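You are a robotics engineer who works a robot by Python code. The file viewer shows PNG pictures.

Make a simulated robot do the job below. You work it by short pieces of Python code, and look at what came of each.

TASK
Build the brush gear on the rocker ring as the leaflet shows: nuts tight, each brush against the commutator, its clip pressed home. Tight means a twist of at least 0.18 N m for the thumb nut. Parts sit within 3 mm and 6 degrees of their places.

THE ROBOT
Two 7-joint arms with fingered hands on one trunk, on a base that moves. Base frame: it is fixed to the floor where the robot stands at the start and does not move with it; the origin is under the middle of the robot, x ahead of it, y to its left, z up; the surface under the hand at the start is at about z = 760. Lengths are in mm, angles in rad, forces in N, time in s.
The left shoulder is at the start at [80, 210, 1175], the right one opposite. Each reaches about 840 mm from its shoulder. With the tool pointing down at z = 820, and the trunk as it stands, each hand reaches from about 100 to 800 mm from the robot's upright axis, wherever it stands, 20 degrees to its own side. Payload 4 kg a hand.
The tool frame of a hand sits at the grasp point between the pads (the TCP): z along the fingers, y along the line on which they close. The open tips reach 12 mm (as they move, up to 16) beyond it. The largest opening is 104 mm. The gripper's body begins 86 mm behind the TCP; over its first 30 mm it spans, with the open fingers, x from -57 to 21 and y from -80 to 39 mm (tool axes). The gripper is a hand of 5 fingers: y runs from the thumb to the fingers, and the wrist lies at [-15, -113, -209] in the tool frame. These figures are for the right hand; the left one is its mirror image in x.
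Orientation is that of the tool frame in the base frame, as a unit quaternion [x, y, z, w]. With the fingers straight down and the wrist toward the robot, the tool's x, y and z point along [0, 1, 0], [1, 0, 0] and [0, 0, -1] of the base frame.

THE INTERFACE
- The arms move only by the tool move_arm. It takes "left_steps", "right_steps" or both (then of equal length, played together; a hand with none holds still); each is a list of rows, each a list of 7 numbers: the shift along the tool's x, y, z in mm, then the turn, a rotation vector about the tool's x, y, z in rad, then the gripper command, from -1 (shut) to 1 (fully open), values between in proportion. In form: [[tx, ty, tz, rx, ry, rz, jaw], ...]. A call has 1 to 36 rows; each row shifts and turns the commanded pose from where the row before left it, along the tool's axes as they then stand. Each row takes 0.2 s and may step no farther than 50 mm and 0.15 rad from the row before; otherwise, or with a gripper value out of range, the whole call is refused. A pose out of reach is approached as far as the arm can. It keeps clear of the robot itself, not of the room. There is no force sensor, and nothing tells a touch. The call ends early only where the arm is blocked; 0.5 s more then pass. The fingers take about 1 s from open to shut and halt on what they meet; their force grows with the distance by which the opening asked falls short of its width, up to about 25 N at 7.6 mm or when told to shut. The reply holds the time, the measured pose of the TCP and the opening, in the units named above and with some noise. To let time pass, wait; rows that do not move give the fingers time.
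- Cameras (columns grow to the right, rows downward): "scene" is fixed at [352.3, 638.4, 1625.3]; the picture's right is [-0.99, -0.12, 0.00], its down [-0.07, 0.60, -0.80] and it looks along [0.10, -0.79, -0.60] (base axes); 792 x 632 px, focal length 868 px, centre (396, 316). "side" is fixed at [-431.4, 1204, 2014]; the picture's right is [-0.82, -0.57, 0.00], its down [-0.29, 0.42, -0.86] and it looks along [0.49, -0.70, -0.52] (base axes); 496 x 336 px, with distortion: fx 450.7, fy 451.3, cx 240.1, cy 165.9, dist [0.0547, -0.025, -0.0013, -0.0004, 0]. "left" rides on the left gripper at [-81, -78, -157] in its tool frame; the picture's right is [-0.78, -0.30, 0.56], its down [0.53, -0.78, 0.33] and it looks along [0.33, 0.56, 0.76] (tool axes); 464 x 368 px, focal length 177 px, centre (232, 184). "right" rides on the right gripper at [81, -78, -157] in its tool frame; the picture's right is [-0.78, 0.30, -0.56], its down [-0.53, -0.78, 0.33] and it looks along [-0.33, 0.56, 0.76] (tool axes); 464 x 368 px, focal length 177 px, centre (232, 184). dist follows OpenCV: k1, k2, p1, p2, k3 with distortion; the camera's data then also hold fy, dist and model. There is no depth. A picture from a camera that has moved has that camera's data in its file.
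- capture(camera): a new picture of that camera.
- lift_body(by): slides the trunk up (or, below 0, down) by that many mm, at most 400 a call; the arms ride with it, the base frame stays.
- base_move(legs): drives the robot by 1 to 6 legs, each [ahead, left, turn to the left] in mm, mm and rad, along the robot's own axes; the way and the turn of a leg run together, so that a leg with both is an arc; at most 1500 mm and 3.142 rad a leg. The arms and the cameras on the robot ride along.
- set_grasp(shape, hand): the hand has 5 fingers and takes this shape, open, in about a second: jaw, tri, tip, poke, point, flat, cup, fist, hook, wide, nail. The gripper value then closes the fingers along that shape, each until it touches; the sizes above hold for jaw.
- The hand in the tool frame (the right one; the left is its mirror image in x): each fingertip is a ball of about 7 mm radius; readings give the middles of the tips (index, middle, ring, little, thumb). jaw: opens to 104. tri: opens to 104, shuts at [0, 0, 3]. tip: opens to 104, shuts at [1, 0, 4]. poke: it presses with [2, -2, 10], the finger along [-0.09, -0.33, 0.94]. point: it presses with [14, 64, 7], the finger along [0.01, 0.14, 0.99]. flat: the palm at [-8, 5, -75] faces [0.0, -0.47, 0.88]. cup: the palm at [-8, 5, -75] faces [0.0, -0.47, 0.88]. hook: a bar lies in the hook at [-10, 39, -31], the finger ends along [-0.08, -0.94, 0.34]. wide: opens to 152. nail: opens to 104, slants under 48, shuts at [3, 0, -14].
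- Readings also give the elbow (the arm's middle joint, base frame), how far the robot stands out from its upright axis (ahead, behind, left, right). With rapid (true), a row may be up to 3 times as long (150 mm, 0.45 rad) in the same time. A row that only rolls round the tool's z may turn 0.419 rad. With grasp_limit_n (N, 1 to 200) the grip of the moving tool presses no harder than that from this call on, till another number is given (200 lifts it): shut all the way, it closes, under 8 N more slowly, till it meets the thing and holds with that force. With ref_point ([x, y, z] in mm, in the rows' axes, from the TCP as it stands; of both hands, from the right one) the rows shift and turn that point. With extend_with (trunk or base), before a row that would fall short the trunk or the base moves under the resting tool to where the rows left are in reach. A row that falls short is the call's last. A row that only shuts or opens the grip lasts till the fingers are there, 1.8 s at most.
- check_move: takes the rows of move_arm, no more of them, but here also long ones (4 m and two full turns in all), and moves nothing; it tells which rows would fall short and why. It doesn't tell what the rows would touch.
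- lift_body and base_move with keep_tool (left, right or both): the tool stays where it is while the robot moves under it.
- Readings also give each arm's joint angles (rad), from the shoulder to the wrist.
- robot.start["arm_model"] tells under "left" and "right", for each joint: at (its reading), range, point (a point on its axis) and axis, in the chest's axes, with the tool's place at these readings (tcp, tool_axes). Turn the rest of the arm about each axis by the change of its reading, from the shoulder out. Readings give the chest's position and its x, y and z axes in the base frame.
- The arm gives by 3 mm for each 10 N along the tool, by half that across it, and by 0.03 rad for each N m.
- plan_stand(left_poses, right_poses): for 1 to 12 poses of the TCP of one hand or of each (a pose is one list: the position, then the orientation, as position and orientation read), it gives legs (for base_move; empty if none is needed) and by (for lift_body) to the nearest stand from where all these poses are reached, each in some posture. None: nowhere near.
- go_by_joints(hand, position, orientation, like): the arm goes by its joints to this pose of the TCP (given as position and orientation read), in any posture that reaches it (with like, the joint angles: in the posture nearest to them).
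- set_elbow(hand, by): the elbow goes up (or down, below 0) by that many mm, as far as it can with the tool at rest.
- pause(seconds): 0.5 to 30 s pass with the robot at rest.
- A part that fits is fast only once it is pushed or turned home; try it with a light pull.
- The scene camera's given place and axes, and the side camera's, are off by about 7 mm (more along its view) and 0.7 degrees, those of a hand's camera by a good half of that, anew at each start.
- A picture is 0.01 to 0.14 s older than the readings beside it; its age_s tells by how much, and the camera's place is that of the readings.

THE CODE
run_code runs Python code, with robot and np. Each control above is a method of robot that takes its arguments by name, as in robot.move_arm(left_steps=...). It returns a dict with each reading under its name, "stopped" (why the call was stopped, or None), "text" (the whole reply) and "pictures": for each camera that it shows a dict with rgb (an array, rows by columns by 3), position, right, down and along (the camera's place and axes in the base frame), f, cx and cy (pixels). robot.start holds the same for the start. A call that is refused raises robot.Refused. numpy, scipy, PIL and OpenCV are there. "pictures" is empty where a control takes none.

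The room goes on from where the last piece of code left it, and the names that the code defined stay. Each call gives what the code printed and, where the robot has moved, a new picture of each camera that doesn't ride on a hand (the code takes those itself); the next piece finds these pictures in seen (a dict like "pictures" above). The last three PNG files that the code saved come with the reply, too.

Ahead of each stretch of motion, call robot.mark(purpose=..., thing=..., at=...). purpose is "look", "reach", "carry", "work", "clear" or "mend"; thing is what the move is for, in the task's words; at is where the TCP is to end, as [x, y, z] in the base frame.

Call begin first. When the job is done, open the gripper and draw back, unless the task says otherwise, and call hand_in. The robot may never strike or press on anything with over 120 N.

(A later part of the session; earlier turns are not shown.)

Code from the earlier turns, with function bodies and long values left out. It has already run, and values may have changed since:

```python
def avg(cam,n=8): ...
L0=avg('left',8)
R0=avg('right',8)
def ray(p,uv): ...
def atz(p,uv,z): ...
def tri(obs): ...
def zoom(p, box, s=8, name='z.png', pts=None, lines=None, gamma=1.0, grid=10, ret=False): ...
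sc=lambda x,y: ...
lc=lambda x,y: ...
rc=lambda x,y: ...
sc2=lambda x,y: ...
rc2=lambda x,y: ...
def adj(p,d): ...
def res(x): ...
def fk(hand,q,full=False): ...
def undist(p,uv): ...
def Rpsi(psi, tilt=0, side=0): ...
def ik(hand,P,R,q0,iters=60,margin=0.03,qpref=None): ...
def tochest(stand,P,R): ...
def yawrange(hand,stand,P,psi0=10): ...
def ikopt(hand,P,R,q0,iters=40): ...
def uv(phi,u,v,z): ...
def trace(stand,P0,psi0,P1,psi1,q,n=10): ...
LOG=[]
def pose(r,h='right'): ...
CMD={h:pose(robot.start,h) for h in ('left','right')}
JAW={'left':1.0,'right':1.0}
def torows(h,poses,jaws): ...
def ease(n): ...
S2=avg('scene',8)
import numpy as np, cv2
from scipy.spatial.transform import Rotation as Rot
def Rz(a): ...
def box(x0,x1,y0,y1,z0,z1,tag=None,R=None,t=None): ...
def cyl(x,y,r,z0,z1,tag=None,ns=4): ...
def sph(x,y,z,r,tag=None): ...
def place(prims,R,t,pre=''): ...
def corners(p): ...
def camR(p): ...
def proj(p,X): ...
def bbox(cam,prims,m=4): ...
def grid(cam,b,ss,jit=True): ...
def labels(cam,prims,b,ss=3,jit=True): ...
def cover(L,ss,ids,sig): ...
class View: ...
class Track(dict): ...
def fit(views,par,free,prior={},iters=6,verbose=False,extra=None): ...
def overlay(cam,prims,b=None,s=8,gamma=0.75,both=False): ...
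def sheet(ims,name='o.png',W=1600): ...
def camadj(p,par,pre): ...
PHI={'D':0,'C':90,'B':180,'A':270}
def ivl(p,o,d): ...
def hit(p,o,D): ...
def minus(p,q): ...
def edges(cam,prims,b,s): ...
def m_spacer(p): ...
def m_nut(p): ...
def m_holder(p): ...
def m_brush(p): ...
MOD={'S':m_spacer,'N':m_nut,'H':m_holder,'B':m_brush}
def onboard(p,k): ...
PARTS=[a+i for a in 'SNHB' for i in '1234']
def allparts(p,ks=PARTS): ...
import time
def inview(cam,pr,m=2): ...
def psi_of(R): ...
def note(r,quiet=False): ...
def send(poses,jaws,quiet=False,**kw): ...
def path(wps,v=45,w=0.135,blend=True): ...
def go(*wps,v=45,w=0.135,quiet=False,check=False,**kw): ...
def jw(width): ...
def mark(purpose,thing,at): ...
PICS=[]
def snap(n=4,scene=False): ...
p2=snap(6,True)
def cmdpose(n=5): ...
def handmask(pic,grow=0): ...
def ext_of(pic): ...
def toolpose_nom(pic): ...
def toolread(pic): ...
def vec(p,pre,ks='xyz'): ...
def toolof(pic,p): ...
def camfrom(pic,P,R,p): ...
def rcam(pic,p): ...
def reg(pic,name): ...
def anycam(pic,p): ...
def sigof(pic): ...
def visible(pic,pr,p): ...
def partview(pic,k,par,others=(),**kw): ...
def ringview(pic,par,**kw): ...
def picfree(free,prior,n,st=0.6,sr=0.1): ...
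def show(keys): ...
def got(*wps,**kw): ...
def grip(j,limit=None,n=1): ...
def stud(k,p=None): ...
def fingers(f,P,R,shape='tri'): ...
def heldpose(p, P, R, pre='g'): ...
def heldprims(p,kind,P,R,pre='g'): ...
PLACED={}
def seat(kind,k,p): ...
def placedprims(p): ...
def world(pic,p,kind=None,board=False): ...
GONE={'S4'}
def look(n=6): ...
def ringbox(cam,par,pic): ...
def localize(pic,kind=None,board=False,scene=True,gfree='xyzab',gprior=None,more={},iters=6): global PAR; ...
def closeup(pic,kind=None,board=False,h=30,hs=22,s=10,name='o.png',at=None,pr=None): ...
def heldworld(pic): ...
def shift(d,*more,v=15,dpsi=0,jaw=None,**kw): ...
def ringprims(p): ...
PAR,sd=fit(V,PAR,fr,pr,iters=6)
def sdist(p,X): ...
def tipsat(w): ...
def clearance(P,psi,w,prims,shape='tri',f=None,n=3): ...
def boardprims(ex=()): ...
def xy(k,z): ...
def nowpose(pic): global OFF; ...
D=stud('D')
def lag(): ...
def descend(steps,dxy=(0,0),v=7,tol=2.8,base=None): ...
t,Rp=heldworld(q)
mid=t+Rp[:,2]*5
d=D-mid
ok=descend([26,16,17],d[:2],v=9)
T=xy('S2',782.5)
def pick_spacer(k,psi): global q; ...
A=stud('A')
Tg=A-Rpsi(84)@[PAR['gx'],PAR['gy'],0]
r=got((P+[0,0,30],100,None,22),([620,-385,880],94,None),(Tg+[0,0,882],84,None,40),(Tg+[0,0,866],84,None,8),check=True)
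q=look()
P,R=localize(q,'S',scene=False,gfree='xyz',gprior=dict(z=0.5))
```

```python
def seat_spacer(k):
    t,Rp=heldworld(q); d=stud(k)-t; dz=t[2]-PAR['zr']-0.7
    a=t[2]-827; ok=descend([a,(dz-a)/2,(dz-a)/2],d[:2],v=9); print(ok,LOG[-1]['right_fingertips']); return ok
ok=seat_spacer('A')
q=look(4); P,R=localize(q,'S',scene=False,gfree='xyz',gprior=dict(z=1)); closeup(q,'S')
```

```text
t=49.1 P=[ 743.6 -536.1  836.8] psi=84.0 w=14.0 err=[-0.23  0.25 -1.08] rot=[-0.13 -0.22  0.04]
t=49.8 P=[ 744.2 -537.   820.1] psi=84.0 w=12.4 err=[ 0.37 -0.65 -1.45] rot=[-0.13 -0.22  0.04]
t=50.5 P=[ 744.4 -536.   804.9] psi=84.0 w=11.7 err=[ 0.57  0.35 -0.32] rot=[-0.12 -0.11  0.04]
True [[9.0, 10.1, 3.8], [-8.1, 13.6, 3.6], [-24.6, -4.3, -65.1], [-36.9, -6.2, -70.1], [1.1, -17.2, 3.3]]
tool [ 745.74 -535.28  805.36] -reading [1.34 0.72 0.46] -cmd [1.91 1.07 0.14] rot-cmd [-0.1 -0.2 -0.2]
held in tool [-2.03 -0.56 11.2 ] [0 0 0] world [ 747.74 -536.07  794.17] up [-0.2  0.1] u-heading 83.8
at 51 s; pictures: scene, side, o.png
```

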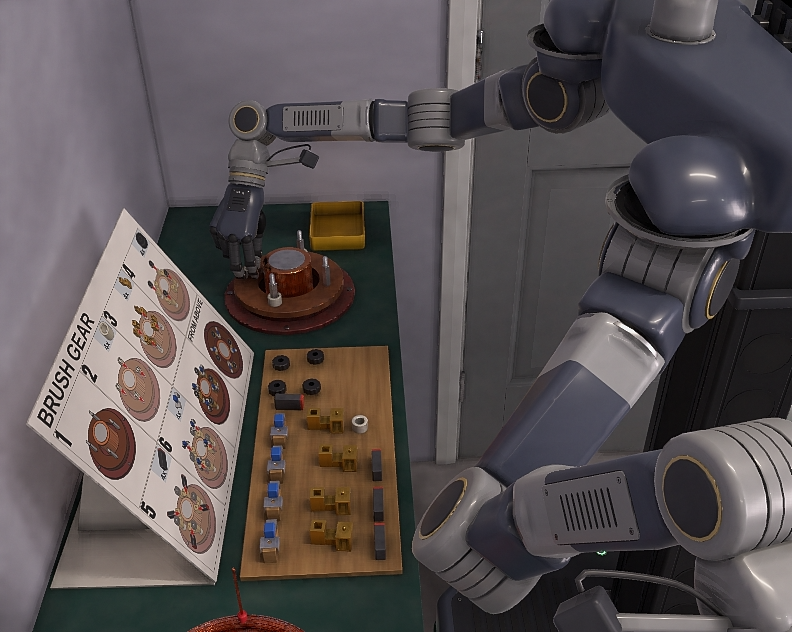

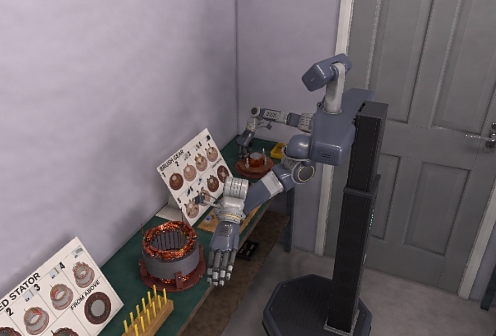

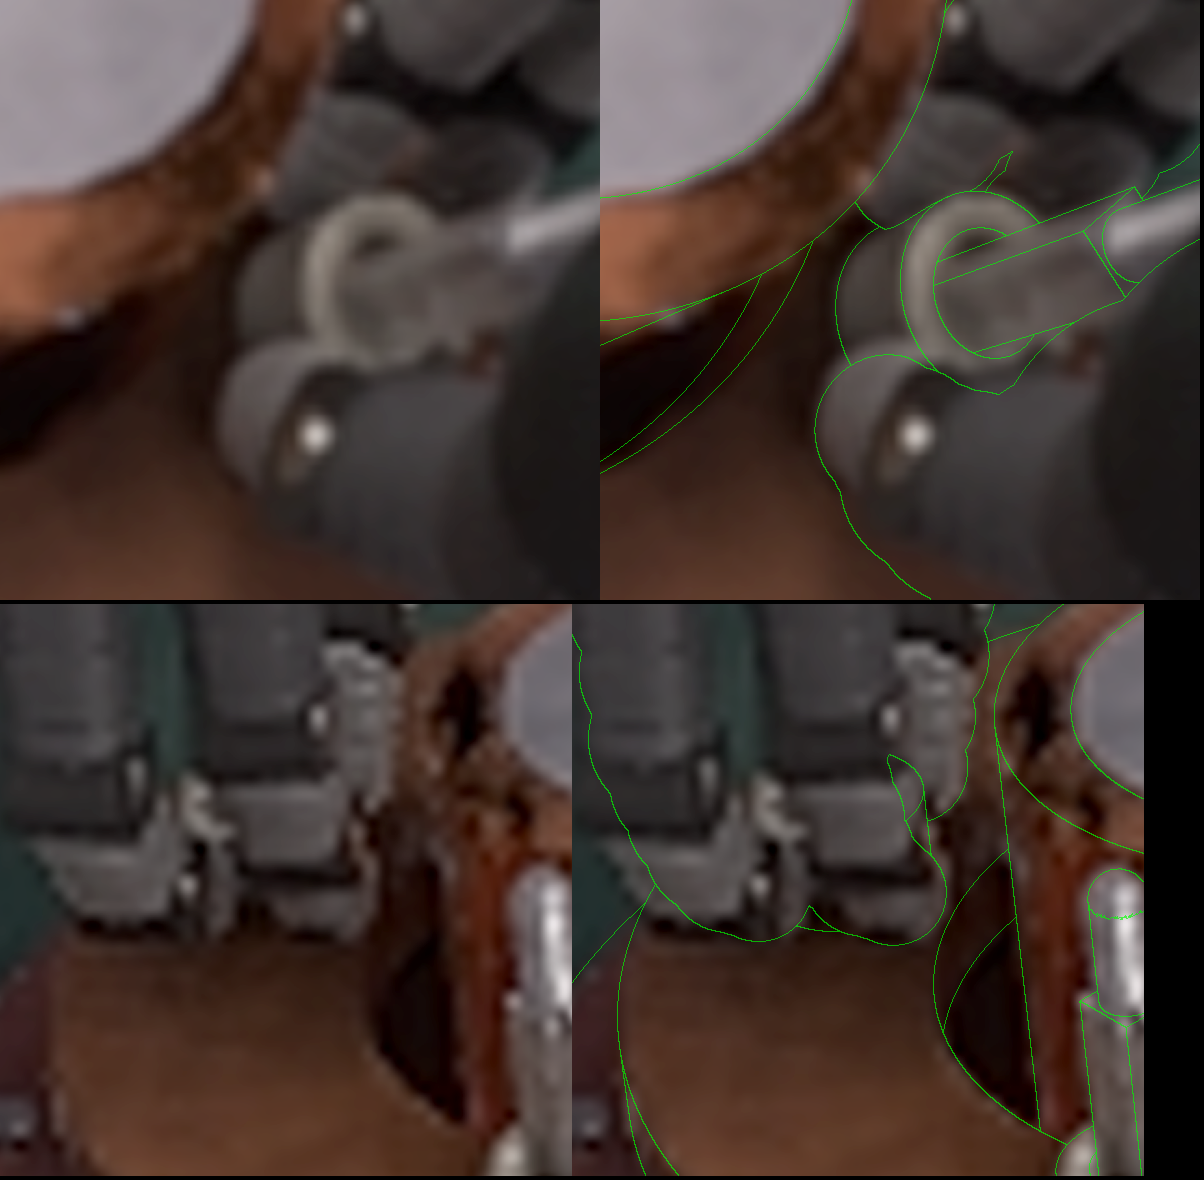

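```python
PLACED[('S','A')]=1
P,R=nowpose(q); mark('clear','spacer',P+[0,0,65]); grip(jw(32),n=1)
T=xy('S1',782.5); mark('reach','spacer',T); OFF=np.array([0,1.5,1.])
r=got(([P[0],P[1],873],84,jw(34),35),([600,-380,873],86,None),(T+[0,0,55],88,None),(T+[0,0,20],88,None,20),(T+[0,0,11],88,None,8),check=True)
q=look(4); P,R=localize(q,board=True); closeup(q,None,True,h=40,hs=30,name='a.png'); print(T)
assert np.linalg.norm((P-T)[:2])<3.5
P,R=pick_spacer('S1',88)
assert 12<LOG[-1]['right_width']<17
C=stud('C'); mark('carry','spacer',C+[0,0,804]); nowpose(q); OFF=np.array([0.3,1,0])
Tg=C-Rpsi(84)@[PAR['gx'],PAR['gy'],0]
r=got((P+[0,0,45],88,None,22),([560,-380,880],86,None),(Tg+[0,0,882],84,None,40),(Tg+[0,0,866],84,None,8),check=True); print(r['right_fingertips'],r['right_joint angles'])
q=look(); P,R=localize(q,'S',scene=False,gfree='xyz',gprior=dict(z=0.5)); print(C); closeup(q,'S')
```

```text
t=52.0 P=[ 744.9 -534.1  804.3] psi=84.2 w=32.6 err=[ 1.07  2.25 -0.92] rot=[-0.11  0.01  0.16]
t=55.3 P=[ 508.6 -218.5  793.3] psi=87.8 w=33.7 err=[-3.01  0.7   0.8 ] rot=[ 0.    0.23 -0.18]
tool [ 510.41 -217.75  793.5 ] -reading [1.81 0.75 0.2 ] -cmd [-1.2   1.45  1.  ] rot-cmd [ 0.07  0.13 -0.27]
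[ 511.61 -217.7   782.5 ]
t=56.1 P=[ 511.9 -218.2  780.9] psi=87.8 w=33.7 err=[-0.9   0.95 -0.4 ] rot=[ 0.    0.23 -0.18]
t=57.4 P=[ 512.1 -218.3  781.1] psi=87.8 w=15.0 err=[-0.7   0.85 -0.2 ] rot=[ 0.    0.23 -0.18]
[[8.4, 10.0, 4.1], [-7.4, 13.7, 4.0], [-25.1, -7.1, -56.0], [-36.2, -8.4, -61.8], [0.8, -20.3, 3.8]]
tool [ 512.13 -217.98  782.44] -reading [0.03 0.32 1.34] -cmd [-0.67  1.17  1.14] rot-cmd [ 0.1   0.21 -0.19]
held in tool [-0.03 -1.94 11.36] [0 0 0] world [ 512.04 -219.91  771.08] up [ 0.2 -0.1] u-heading 87.8
t=60.2 P=[ 615.3 -520.6  865.9] psi=83.9 w=13.4 err=[ 0.69 -0.72 -0.1 ] rot=[-0.1   0.23 -0.07]
[[9.4, 8.8, 3.2], [-8.9, 14.0, 4.2], [-25.4, -3.5, -66.2], [-36.6, -5.6, -70.9], [-0.9, -16.1, 3.4]] [1.36, 1.007, -1.311, 1.503, 1.595, -1.548, -1.234]
tool [ 615.29 -518.55  866.1 ] -reading [-0.01  2.05  0.2 ] -cmd [0.68 1.33 0.1 ] rot-cmd [-0.03  0.16 -0.1 ]
held in tool [-2.99 -0.23 11.45] [0 0 0] world [ 618.21 -519.1   854.64] up [0.16 0.03] u-heading 83.9
[ 614.73 -520.82    0.  ]
at 60 s; pictures: scene, side, a.png, o.png
```

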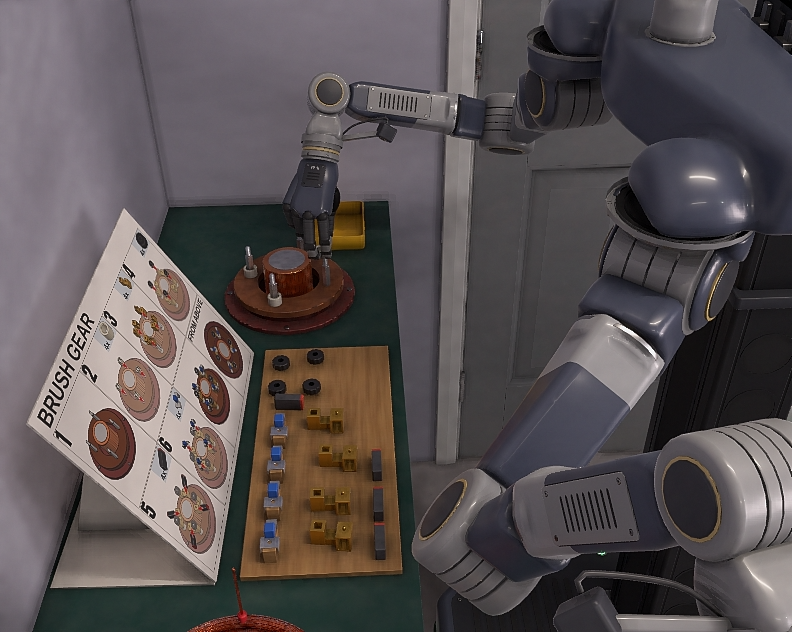

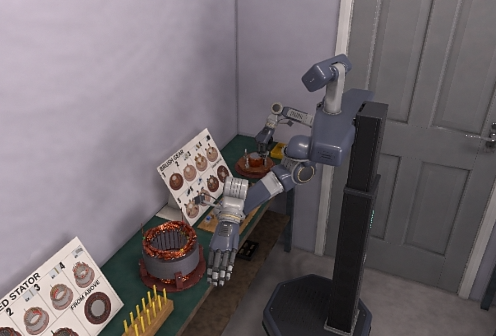

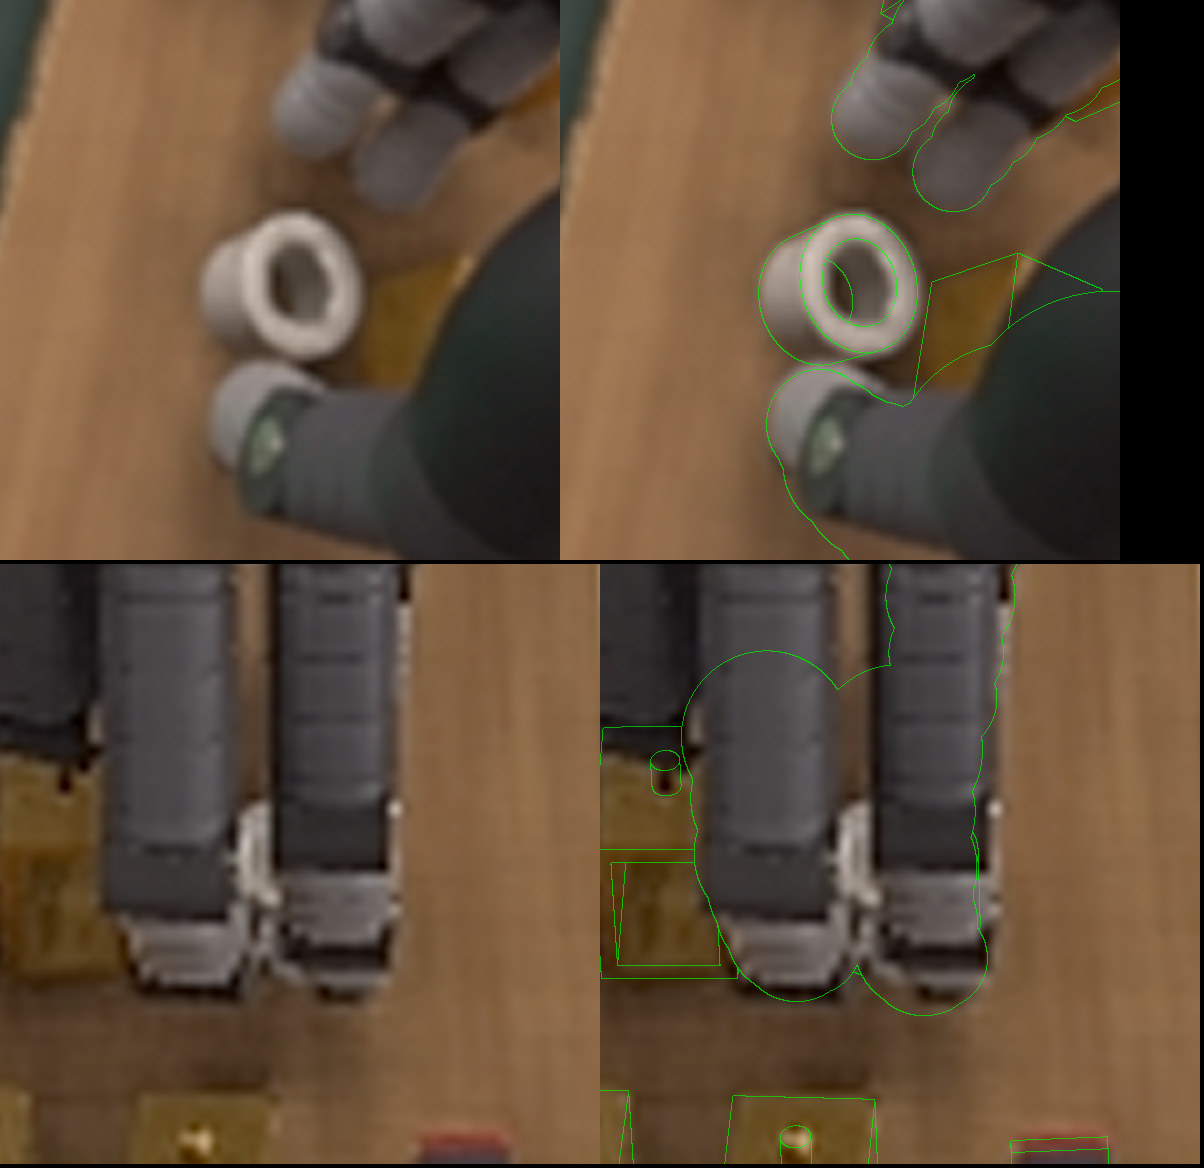

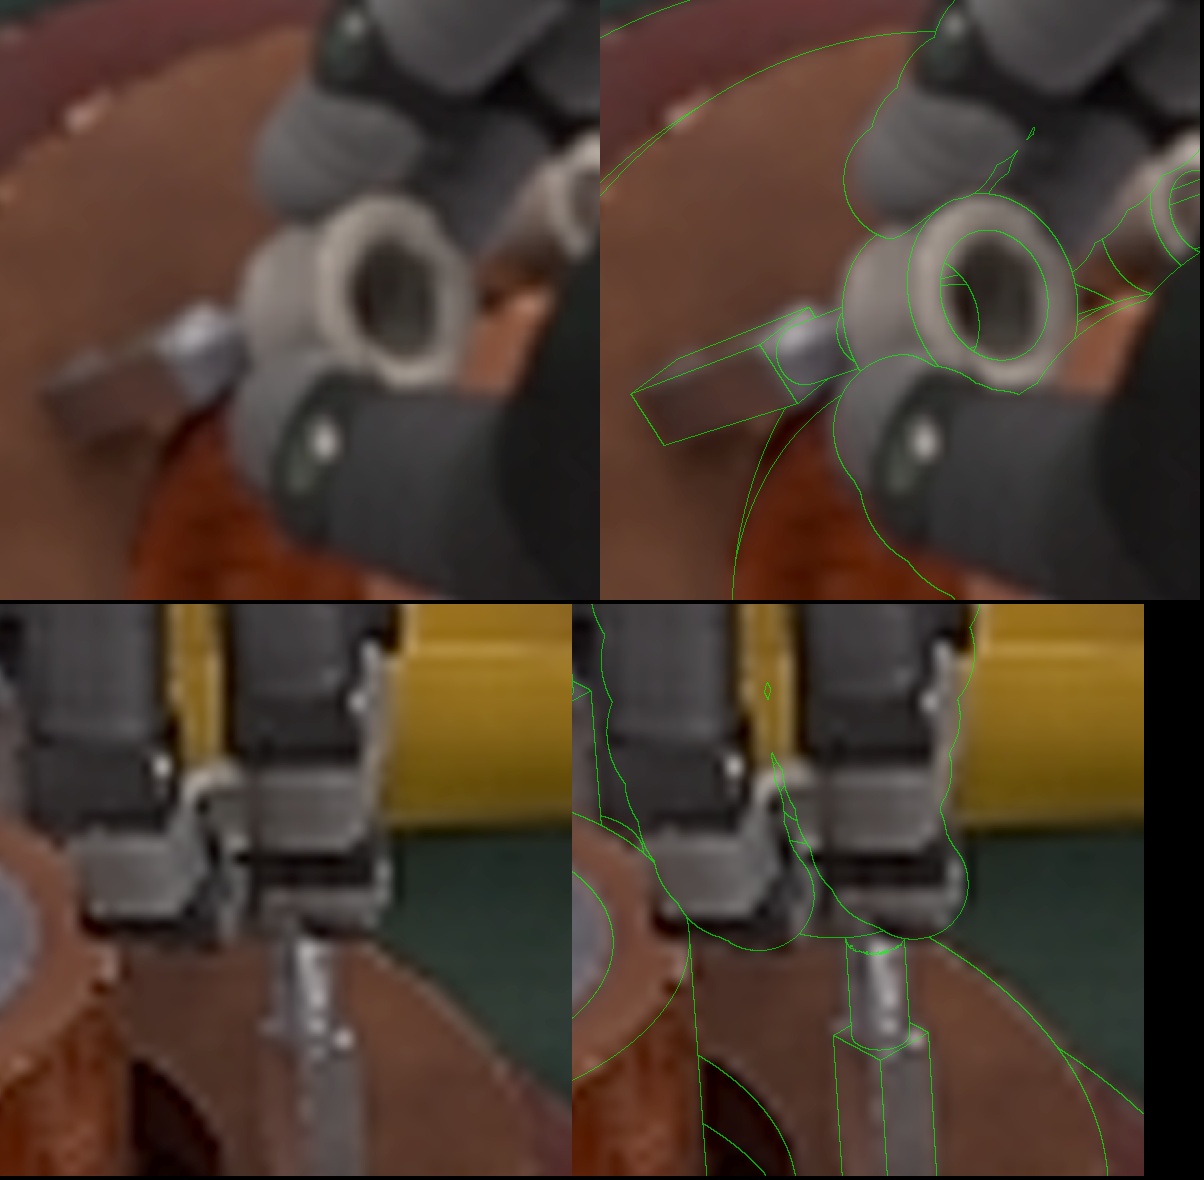

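```python
def seat_spacer(k):
    t,Rp=heldworld(q); d=stud(k)-t; dz=t[2]-PAR['zr']-0.7
    a=t[2]-827; l0=lag()[2]; shift([d[0],d[1],-1],[0,0,-(a-1)],v=6)
    ok=lag()[2]-l0<2.8 and descend([(dz-a)/2,(dz-a)/2],v=9,base=l0); print(ok,LOG[-1]['right_fingertips']); return ok
ok=seat_spacer('C')
q=look(4); P,R=localize(q,'S',scene=False,gfree='xyz',gprior=dict(z=1)); closeup(q,'S')
```

```text
t=61.7 P=[ 610.  -520.7  839. ] psi=83.9 w=13.3 err=[-1.14  0.9   0.64] rot=[-0.1   0.23 -0.07]
t=62.5 P=[ 610.5 -521.2  821.7] psi=83.9 w=12.9 err=[-0.64  0.4  -0.33] rot=[-0.1   0.23 -0.07]
t=63.3 P=[ 610.5 -521.2  804.7] psi=83.9 w=13.0 err=[-0.64  0.4  -1.  ] rot=[-0.11  0.12 -0.07]
True [[8.8, 9.6, 4.5], [-8.2, 14.2, 3.5], [-25.2, -5.0, -65.1], [-36.3, -6.6, -69.8], [0.3, -16.7, 3.5]]
tool [ 611.89 -519.52  805.54] -reading [1.39 1.68 0.84] -cmd [ 0.75  2.08 -0.16] rot-cmd [-0.19  0.1  -0.18]
held in tool [-2.43 -0.68 11.3 ] [0 0 0] world [ 614.21 -520.49  794.24] up [0.1  0.19] u-heading 83.8
at 63 s; pictures: scene, side, o.png
```

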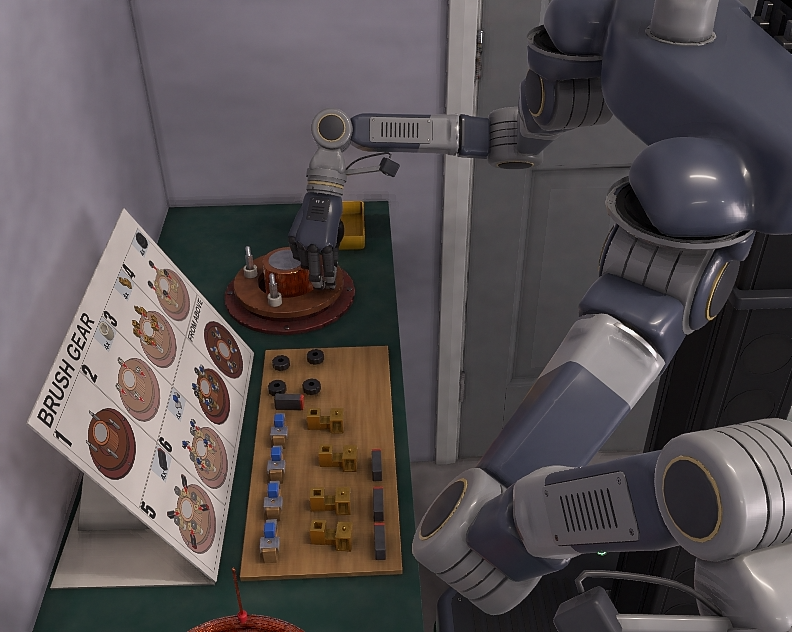

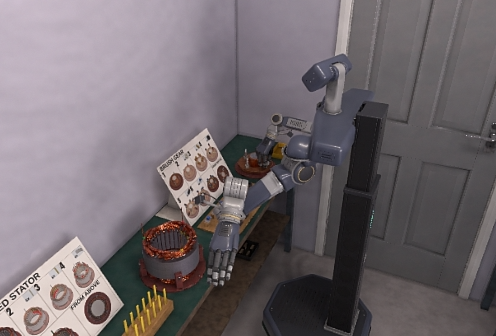

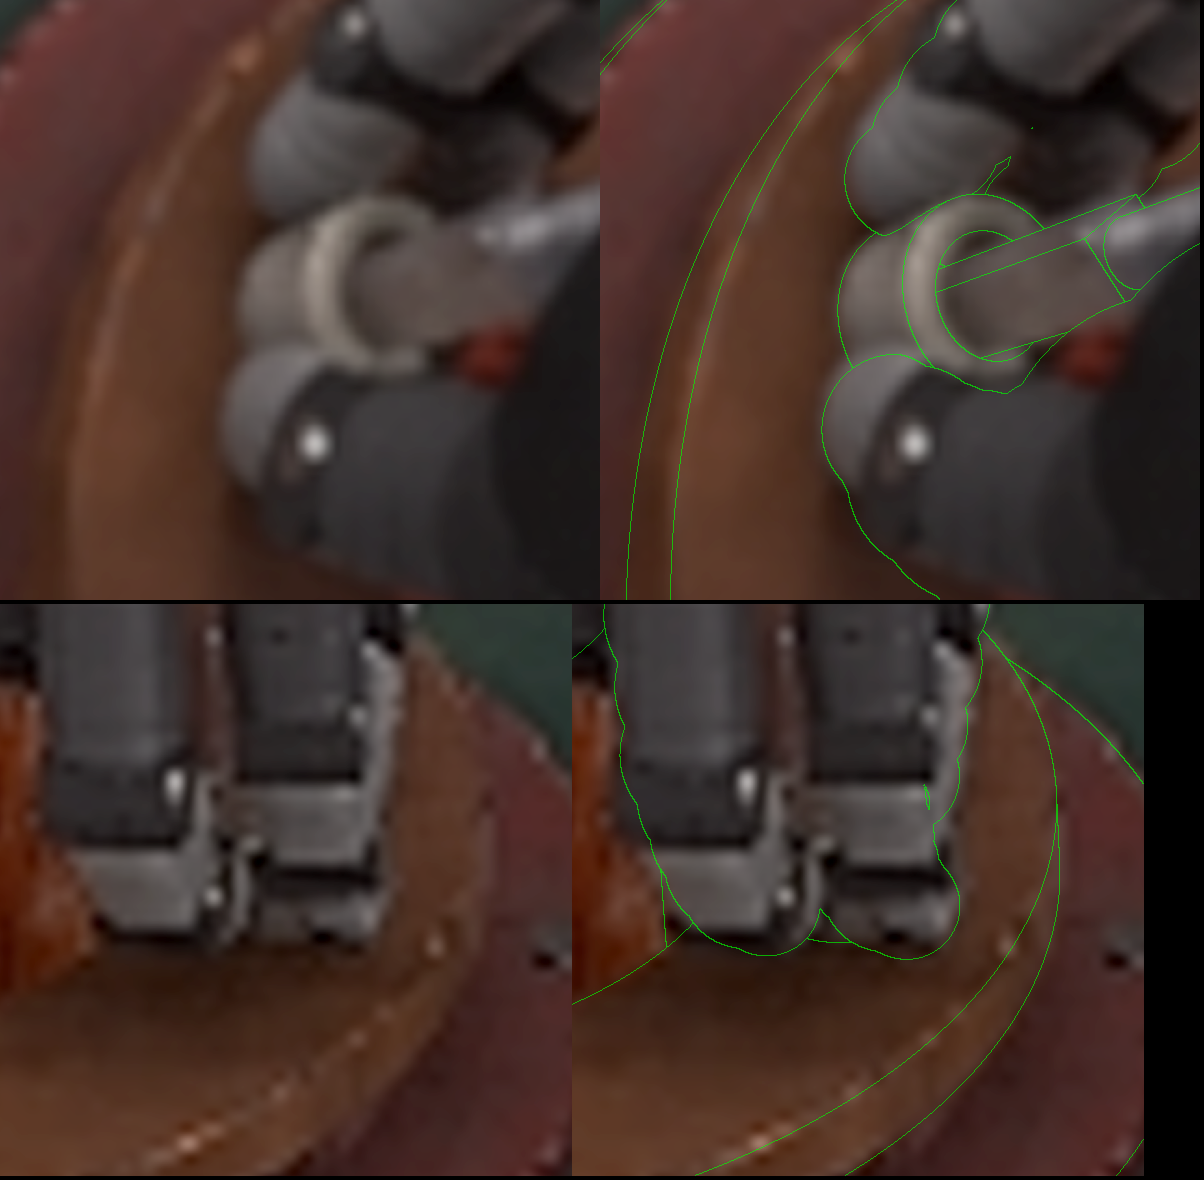

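```python
qS=q
for a,b,n in [((269.3,542),None,'K1')]: pass
c2=rcam(p2,PAR); cS=anycam(S2,PAR)
print('hole K4',tri([(cS,(278.8,430)),(c2,(132.3,71.8))])); print('hole K3',tri([(cS,(275.8,464)),(c2,(75.5,27.5))]))
for uv_ in [(272.8,501),(269.3,542)]: print(atz(cS,uv_,797))
sheet([zoom(p2,(50,10,170,110),10,ret=True,gamma=.7,grid=5),zoom(S2,(260,405,295,485),12,ret=True,gamma=.7,grid=5)],W=1700)
```

```text
hole K4 (array([ 614.69, -175.82,  795.54]), [array([0.3, 0.2]), array([ 0.4, -0.2])])
hole K3 (array([ 603.87, -113.86,  796.38]), [array([0.3, 0.3]), array([ 0.5, -0.2])])
[593.49 -52.85 797.  ]
[582.85   8.61 797.  ]
at 63 s; pictures: o.png
```

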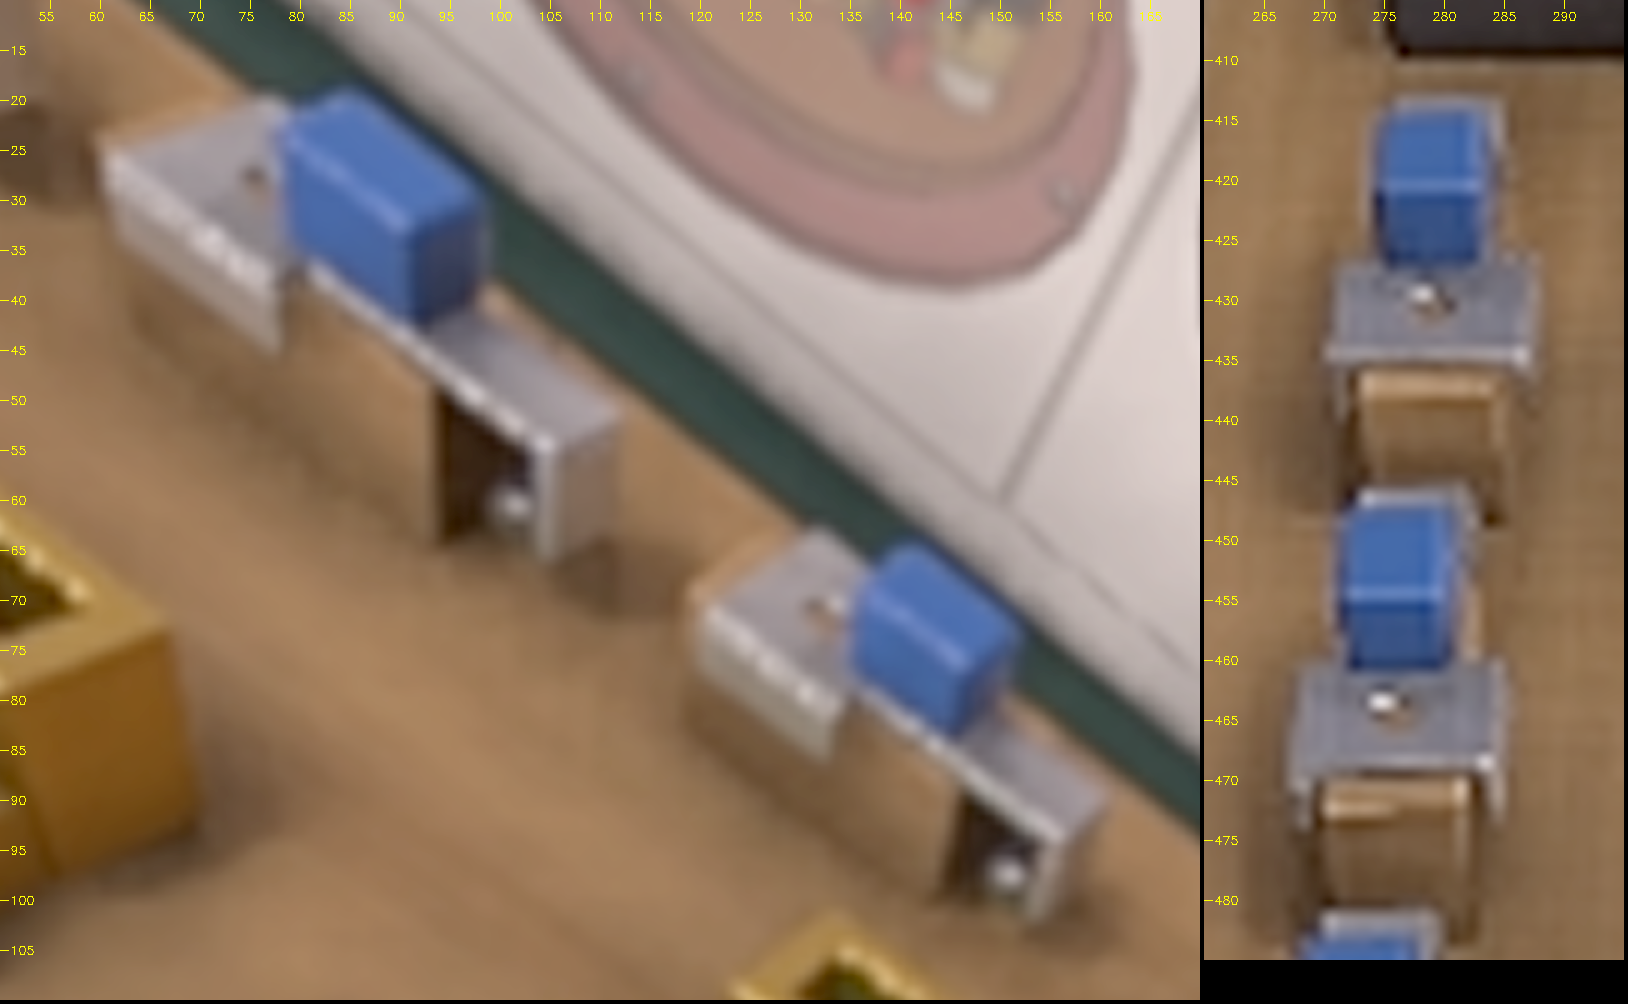

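```python
o=np.array([603.87,-113.86,0]); loc=lambda X:(X-o)@Rz(-80.3)
for nm,a,b in [('blue top inner -v',(280.3,454.4),(78,23.2)),('blue top outer -v',(280.3,446.8),(90.8,32)),('blue top outer +v',(272.3,447),(98.7,30.3)),('saddle inner -v',(284.5,468.6),(59.8,24.5)),('tail top -v',(282,445.7),(104,54))]:
    X,e=tri([(cS,a),(c2,b)]); print(nm,loc(X),e)
def atv(cam,uv_,v):
    d=ray(cam,uv_)@Rz(-80.3); p0=loc(cam['position']); return p0+d*(v-p0[1])/d[1]
for nm,b,v in [('flange bottom',(77.8,45.5),-12),('flange top',(77.8,38),-12),('tail bottom',(105,66.5),-6),('tail top',(105,53.5),-6),('ball',(101.3,60.8),0),('stand end bottom',(93.3,64.7),-8),('stand end top',(93.2,48.7),-8)]: print(nm,atv(c2,b,v))
```

```text
blue top inner -v [  6.79  -5.49 807.49] [array([-0.3, -0.2]), array([-0.4,  0.2])]
blue top outer -v [ 19.15  -4.97 808.59] [array([-0.1, -0.1]), array([-0.2,  0.1])]
blue top outer +v [ 19.92   5.44 807.9 ] [array([-0.1, -0.1]), array([-0.2,  0.1])]
saddle inner -v [ -7.61 -10.99 796.03] [array([-0.1, -0.1]), array([-0.2,  0.1])]
tail top -v [ 33.38  -5.56 795.8 ] [array([0.1, 0. ]), array([ 0.1, -0. ])]
flange bottom [  9.74 -12.   788.18]
flange top [ 10.7  -12.   797.46]
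tail bottom [ 34.79  -6.   780.57]
tail top [ 34.67  -6.   797.68]
ball [ 26.33   0.   778.17]
stand end bottom [ 22.52  -8.   773.06]
stand end top [ 23.31  -8.   794.51]
at 63 s; pictures: none, as the robot has not moved
```

```python
def m_clip(p): # origin: the hole's axis at the plate's underside
    t=p['k_t'];w=p['k_w']/2;s_=p['k_s']/2;b=p['k_bw']/2
    return [minus(box(p['k_u0'],p['k_u1'],-w,w,0,t,'pl'),cyl(0,0,p['k_hr'],-5,9)),box(p['k_u0'],p['k_u1'],-w,-w+t,-p['k_f'],0,'f0'),box(p['k_u0'],p['k_u1'],w-t,w,-p['k_f'],0,'f1'),
            box(p['k_u1'],p['k_u2'],-s_,s_,0,t,'st'),box(p['k_u2']-t,p['k_u2'],-s_,s_,-p['k_d'],0,'tl'),box(p['k_b0'],p['k_b1'],-b,b,t,p['k_bh'],'blue'),
            sph(p['k_pu'],0,-p['k_pz'],p['k_pr'],'ball')]
MOD['K']=m_clip
def onboard(p,k):
    R=Rz(p[k+'_a']) if k[0] not in 'SN' else np.eye(3); t=np.array([p[k+'_x'],p[k+'_y'],p['zbd']])
    if k[0]=='K': return place(MOD['K'](p),R,t+[0,0,p['k_z']],k)+place([box(p['w_u0'],p['w_u1'],-p['w_w']/2,p['w_w']/2,0,p['k_z'],'w')],R,t,k+'w')
    return place(MOD[k[0]](p),R,t,k)
PAR.update(k_t=2,k_w=23.5,k_s=12,k_bw=12,k_u0=-8,k_u1=9.5,k_hr=2.6,k_f=7,k_u2=34.5,k_d=14,k_b0=6,k_b1=20,k_bh=14,k_pu=29,k_pz=12,k_pr=2.5,k_z=23.5,w_u0=-10,w_u1=23,w_w=16)
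for i,(x,y) in enumerate([(582.85,8.6),(593.5,-52.85),(603.9,-113.9),(614.7,-175.8)]): PAR['K%d_x'%(i+1)],PAR['K%d_y'%(i+1)],PAR['K%d_a'%(i+1)]=x,y,-80.3
KS=['K1','K2','K3','K4']; PARTS+=KS
Sb=q['scene']
V=[]
boardpics=[x for x in PICS if 'name' in x and x['reading']['right_position'][1]>-490 and x['reading']['right_position'][0]<620]
print([x['name'] for x in boardpics])
for pic in [S2,L0,R0]+[x for x in boardpics if x['name'] in ('q2','q3','q4')]+[boardpics[4],boardpics[-2]]:
    for k in KS:
        if visible(pic,onboard(PAR,k),PAR): V.append(partview(pic,k,PAR,[j for j in KS if j!=k and abs(int(j[1])-int(k[1]))==1] if pic is S2 else []))
fr={k:.35 for k in 'k_w k_s k_bw k_u0 k_u1 k_f k_u2 k_d k_b0 k_b1 k_bh k_pu k_pz k_z w_u0 w_u1 w_w k_t k_hr'.split()}
for k in KS: fr[k+'_x']=.35;fr[k+'_y']=.35;fr[k+'_a']=1
pr={k:(PAR[k],0.7) for k in fr}; pr['k_t']=(2,.1)
t=time.time();PAR,sd=fit(V,PAR,fr,pr,iters=8);print(len(V),time.time()-t); show(fr)
sheet([overlay(rcam(p2,PAR),allparts(PAR,KS),(50,10,170,110),10),overlay(anycam(S2,PAR),allparts(PAR,KS),(260,405,295,485),12)],W=1700)
```

```text
['q2', 'q3', 'q4', 'q5', 'q5', 'q16', 'q17', 'q20', 'q21', 'q24', 'q25']
17 51.65076684951782
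k_w=22.08 k_s=12.04 k_bw=11.89 k_u0=-8.12 k_u1=8.35 k_f=7.09 k_u2=33.75 k_d=12.41 k_b0=5.47 k_b1=18.94 k_bh=14.08 k_pu=27.18 k_pz=8.81 k_z=22.29 w_u0=-12.14 w_u1=22.18 w_w=15.68 k_t=1.82 k_hr=2.40 K1_x=582.99 K1_y=7.49 K1_a=-80.00 K2_x=593.42 K2_y=-53.43 K2_a=-80.19 K3_x=604.47 K3_y=-114.29 K3_a=-79.98 K4_x=614.54 K4_y=-176.04 K4_a=-79.91
at 63 s; pictures: o.png
```

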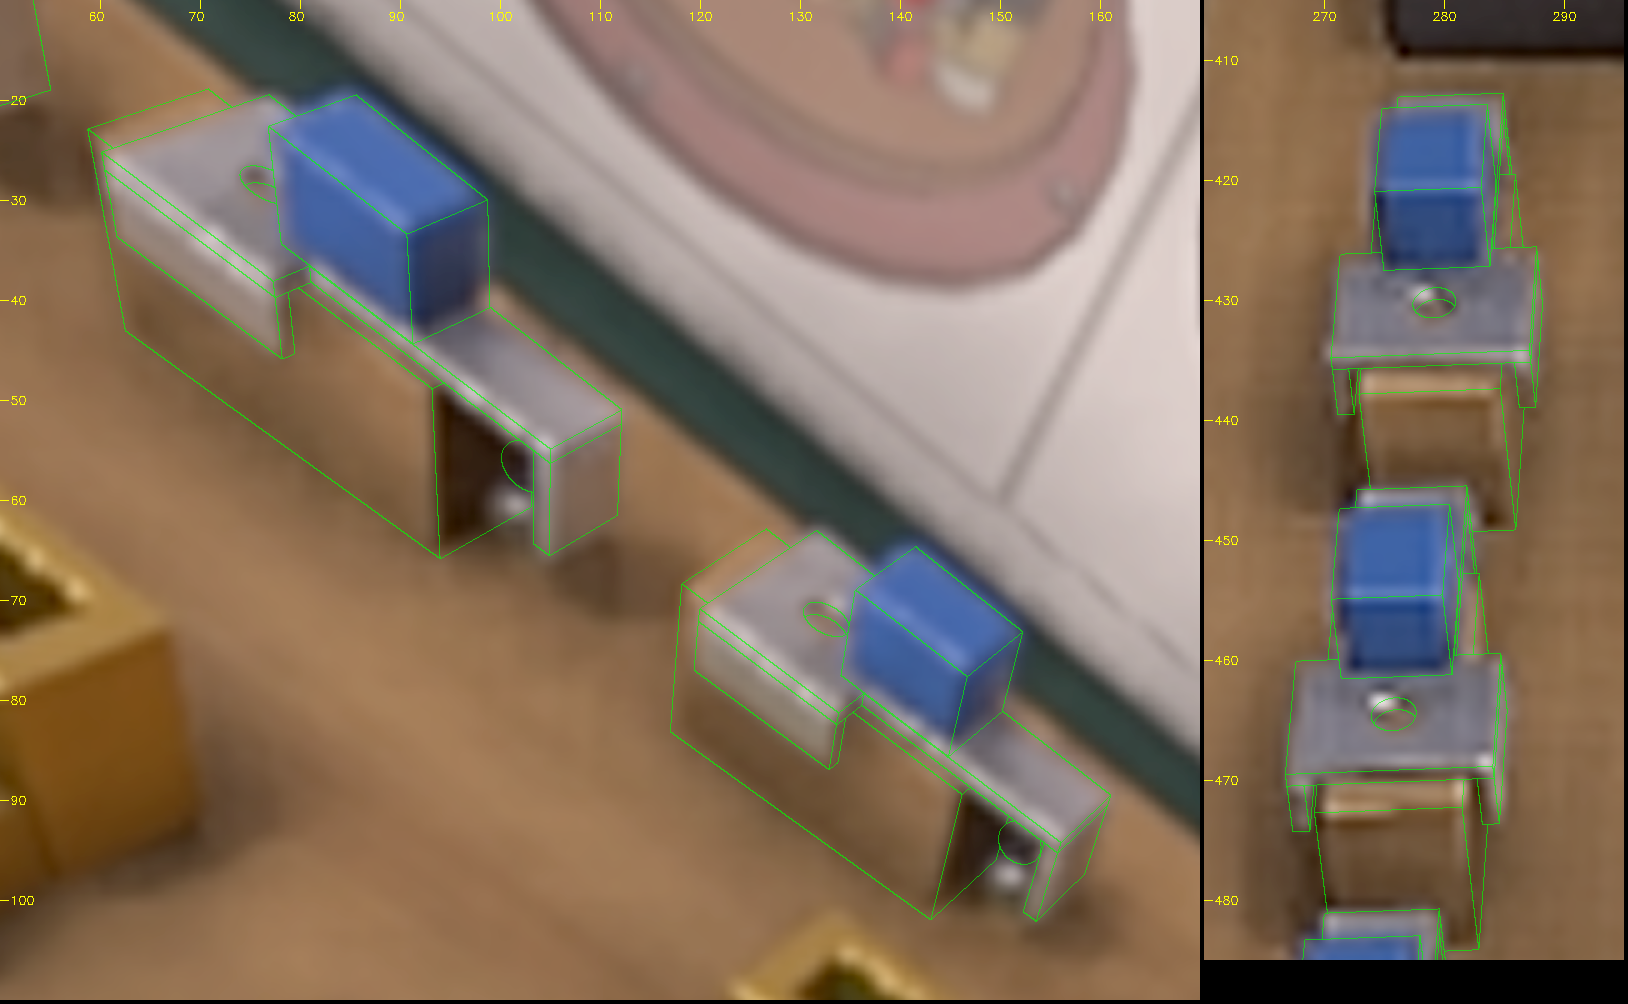

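```python
PAR.update(k_pu=27,k_pz=13.5)
HG=np.array([0,-16.0,19.])   # TCP in the holder's frame
def hpick(k): return xy(k,PAR['zbd'])+Rz(PAR[k+'_a'])@HG, PAR[k+'_a']+90
def wrap(a): return (a+180)%360-180
def hplace(k): t,R=seat('H',k,PAR); return t+R@HG, wrap(PAR['phi']+PHI[k]+90)
for k in ('H1','H2','H3','H4'):
    T,psi=hpick(k); print(k,T,round(psi,1),clearance(T,psi,57,boardprims([k])))
PL=dict(PLACED)
for k in 'ABCD': PLACED[('S',k)]=1; PLACED[('H',k)]=1
for k in 'ABCD':
    T,psi=hplace(k); print(k,T,round(psi,1),clearance(T,psi,60,[x for x in ringprims(PAR)+placedprims(PAR) if not x['tag'].startswith('onH'+k)]))
PLACED.clear(); PLACED.update(PL); PLACED[('S','C')]=1
def longrows(wps):
    P,R=CMD['right']; rows=[]
    for P2,psi in wps:
        R2=Rpsi(psi); P2=np.array(P2,float); rows.append([float(v) for v in list(R.T@(P2-P))+list(Rot.from_matrix(R.T@R2).as_rotvec())+[JAW['right']]]); P,R=P2,R2
    return rows
def chk(wps): return robot.check_move(right_steps=longrows(wps))['text'].split('right fingertips')[0].strip()
P0=CMD['right'][0]
for h,k in (('H4','A'),('H1','B'),('H3','C'),('H2','D')):
    T,a=hpick(h); U,b=hplace(k)
    print(h,k,chk([(P0+[0,0,70],84),(T+[0,0,60],a),(T,a),(T+[0,0,60],a),((T+U)/2+[0,0,80],(a+b)/2),(U+[0,0,65],b),(U,b)]))
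```

```text
H1 [514.89 -23.6  790.16] 2.2 [(3.4, 'B1body'), (5.0, 'K1blue'), (7.2, 'B1red')]
H2 [526.32 -75.6  790.16] 8.4 [(3.4, 'K2blue'), (3.9, 'K2pl'), (4.7, 'B2body')]
H3 [ 529.62 -149.65  790.16] 5.0 [(-3.0, 'B3body'), (-1.1, 'B3red'), (12.0, 'K3blue')]
H4 [ 559.26 -217.08  790.16] 7.3 [(-1.3, 'K4blue'), (0.8, 'K4st'), (1.0, 'K4ww')]
A [ 738.87 -549.19  826.26] 55.1 [(10.5, 'stAsq'), (12.1, 'onSAb'), (14.6, 'stAth')]
B [ 660.63 -585.93  826.26] -34.9 [(10.5, 'stBsq'), (12.9, 'onSBb'), (14.6, 'stBth')]
C [ 623.88 -507.69  826.26] -124.9 [(10.5, 'stCsq'), (12.1, 'onSCb'), (14.6, 'stCth')]
D [ 702.12 -470.94  826.26] 145.1 [(10.5, 'stDsq'), (12.1, 'onSDb'), (14.6, 'stDth')]
H4 A every row is in reach
H1 B every row is in reach
H3 C every row is in reach
H2 D every row is in reach
at 63 s; pictures: scene, side
```

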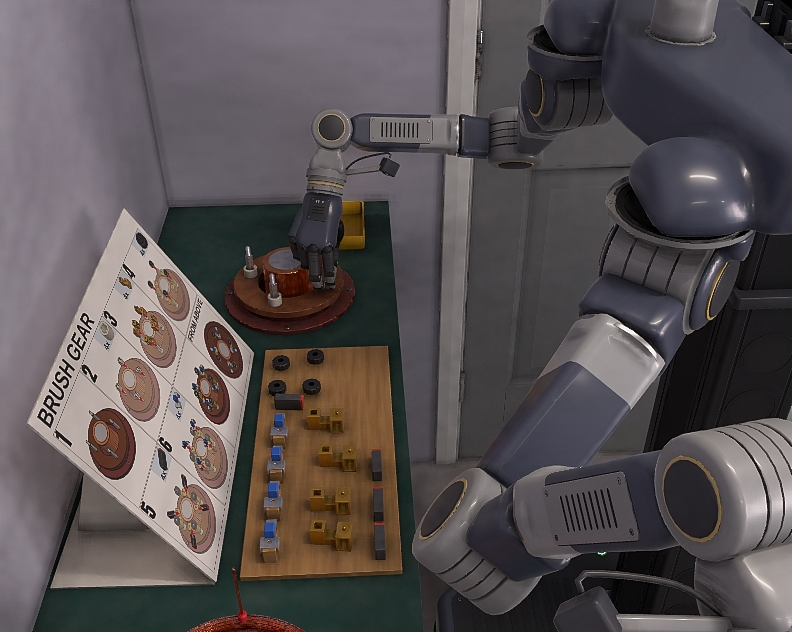

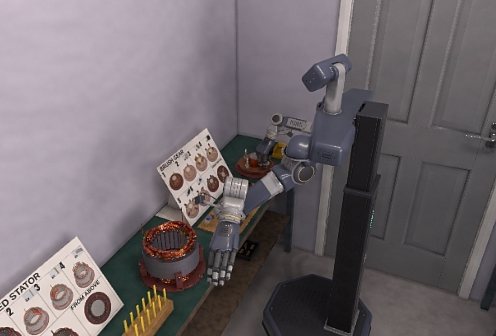

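```python
P,R=nowpose(qS); mark('clear','spacer',P+[0,0,65]); grip(jw(32),n=1)
T,psi=hpick('H2'); mark('reach','brush holder',T); OFF=np.array([0,0.5,0.5])
r=got(([P[0],P[1],873],84,jw(34),35),([560,-300,873],45,jw(58)),(T+[0,0,60],psi,None),(T+[0,0,30],psi,None,20),(T+[0,0,19],psi,None,8),check=True); print(r['right_fingertips'],r['right_elbow'])
q=look(6); P,R=localize(q,board=True); closeup(q,None,True,h=60,hs=45,s=12); print(T)
```

```text
t=64.8 P=[ 610.6 -521.   804.4] psi=83.9 w=33.8 err=[-0.54  0.6  -1.3 ] rot=[-0.1   0.23 -0.07]
t=68.3 P=[525.2 -74.9 804.9] psi=8.4 w=57.6 err=[-1.12  1.2  -3.76] rot=[0.24 0.1  0.05]
[[8.9, 35.2, 4.6], [-8.0, 36.0, 4.7], [-24.7, -7.0, -55.3], [-35.5, -8.4, -62.3], [0.0, -37.1, 3.6]] [444.5, -398.5, 948.1]
tool [524.97 -75.   806.78] -reading [-0.23 -0.1   1.88] -cmd [-1.35  1.1  -1.88] rot-cmd [0.24 0.19 0.17]
[526.32 -75.6  790.16]
at 68 s; pictures: scene, side, o.png
```

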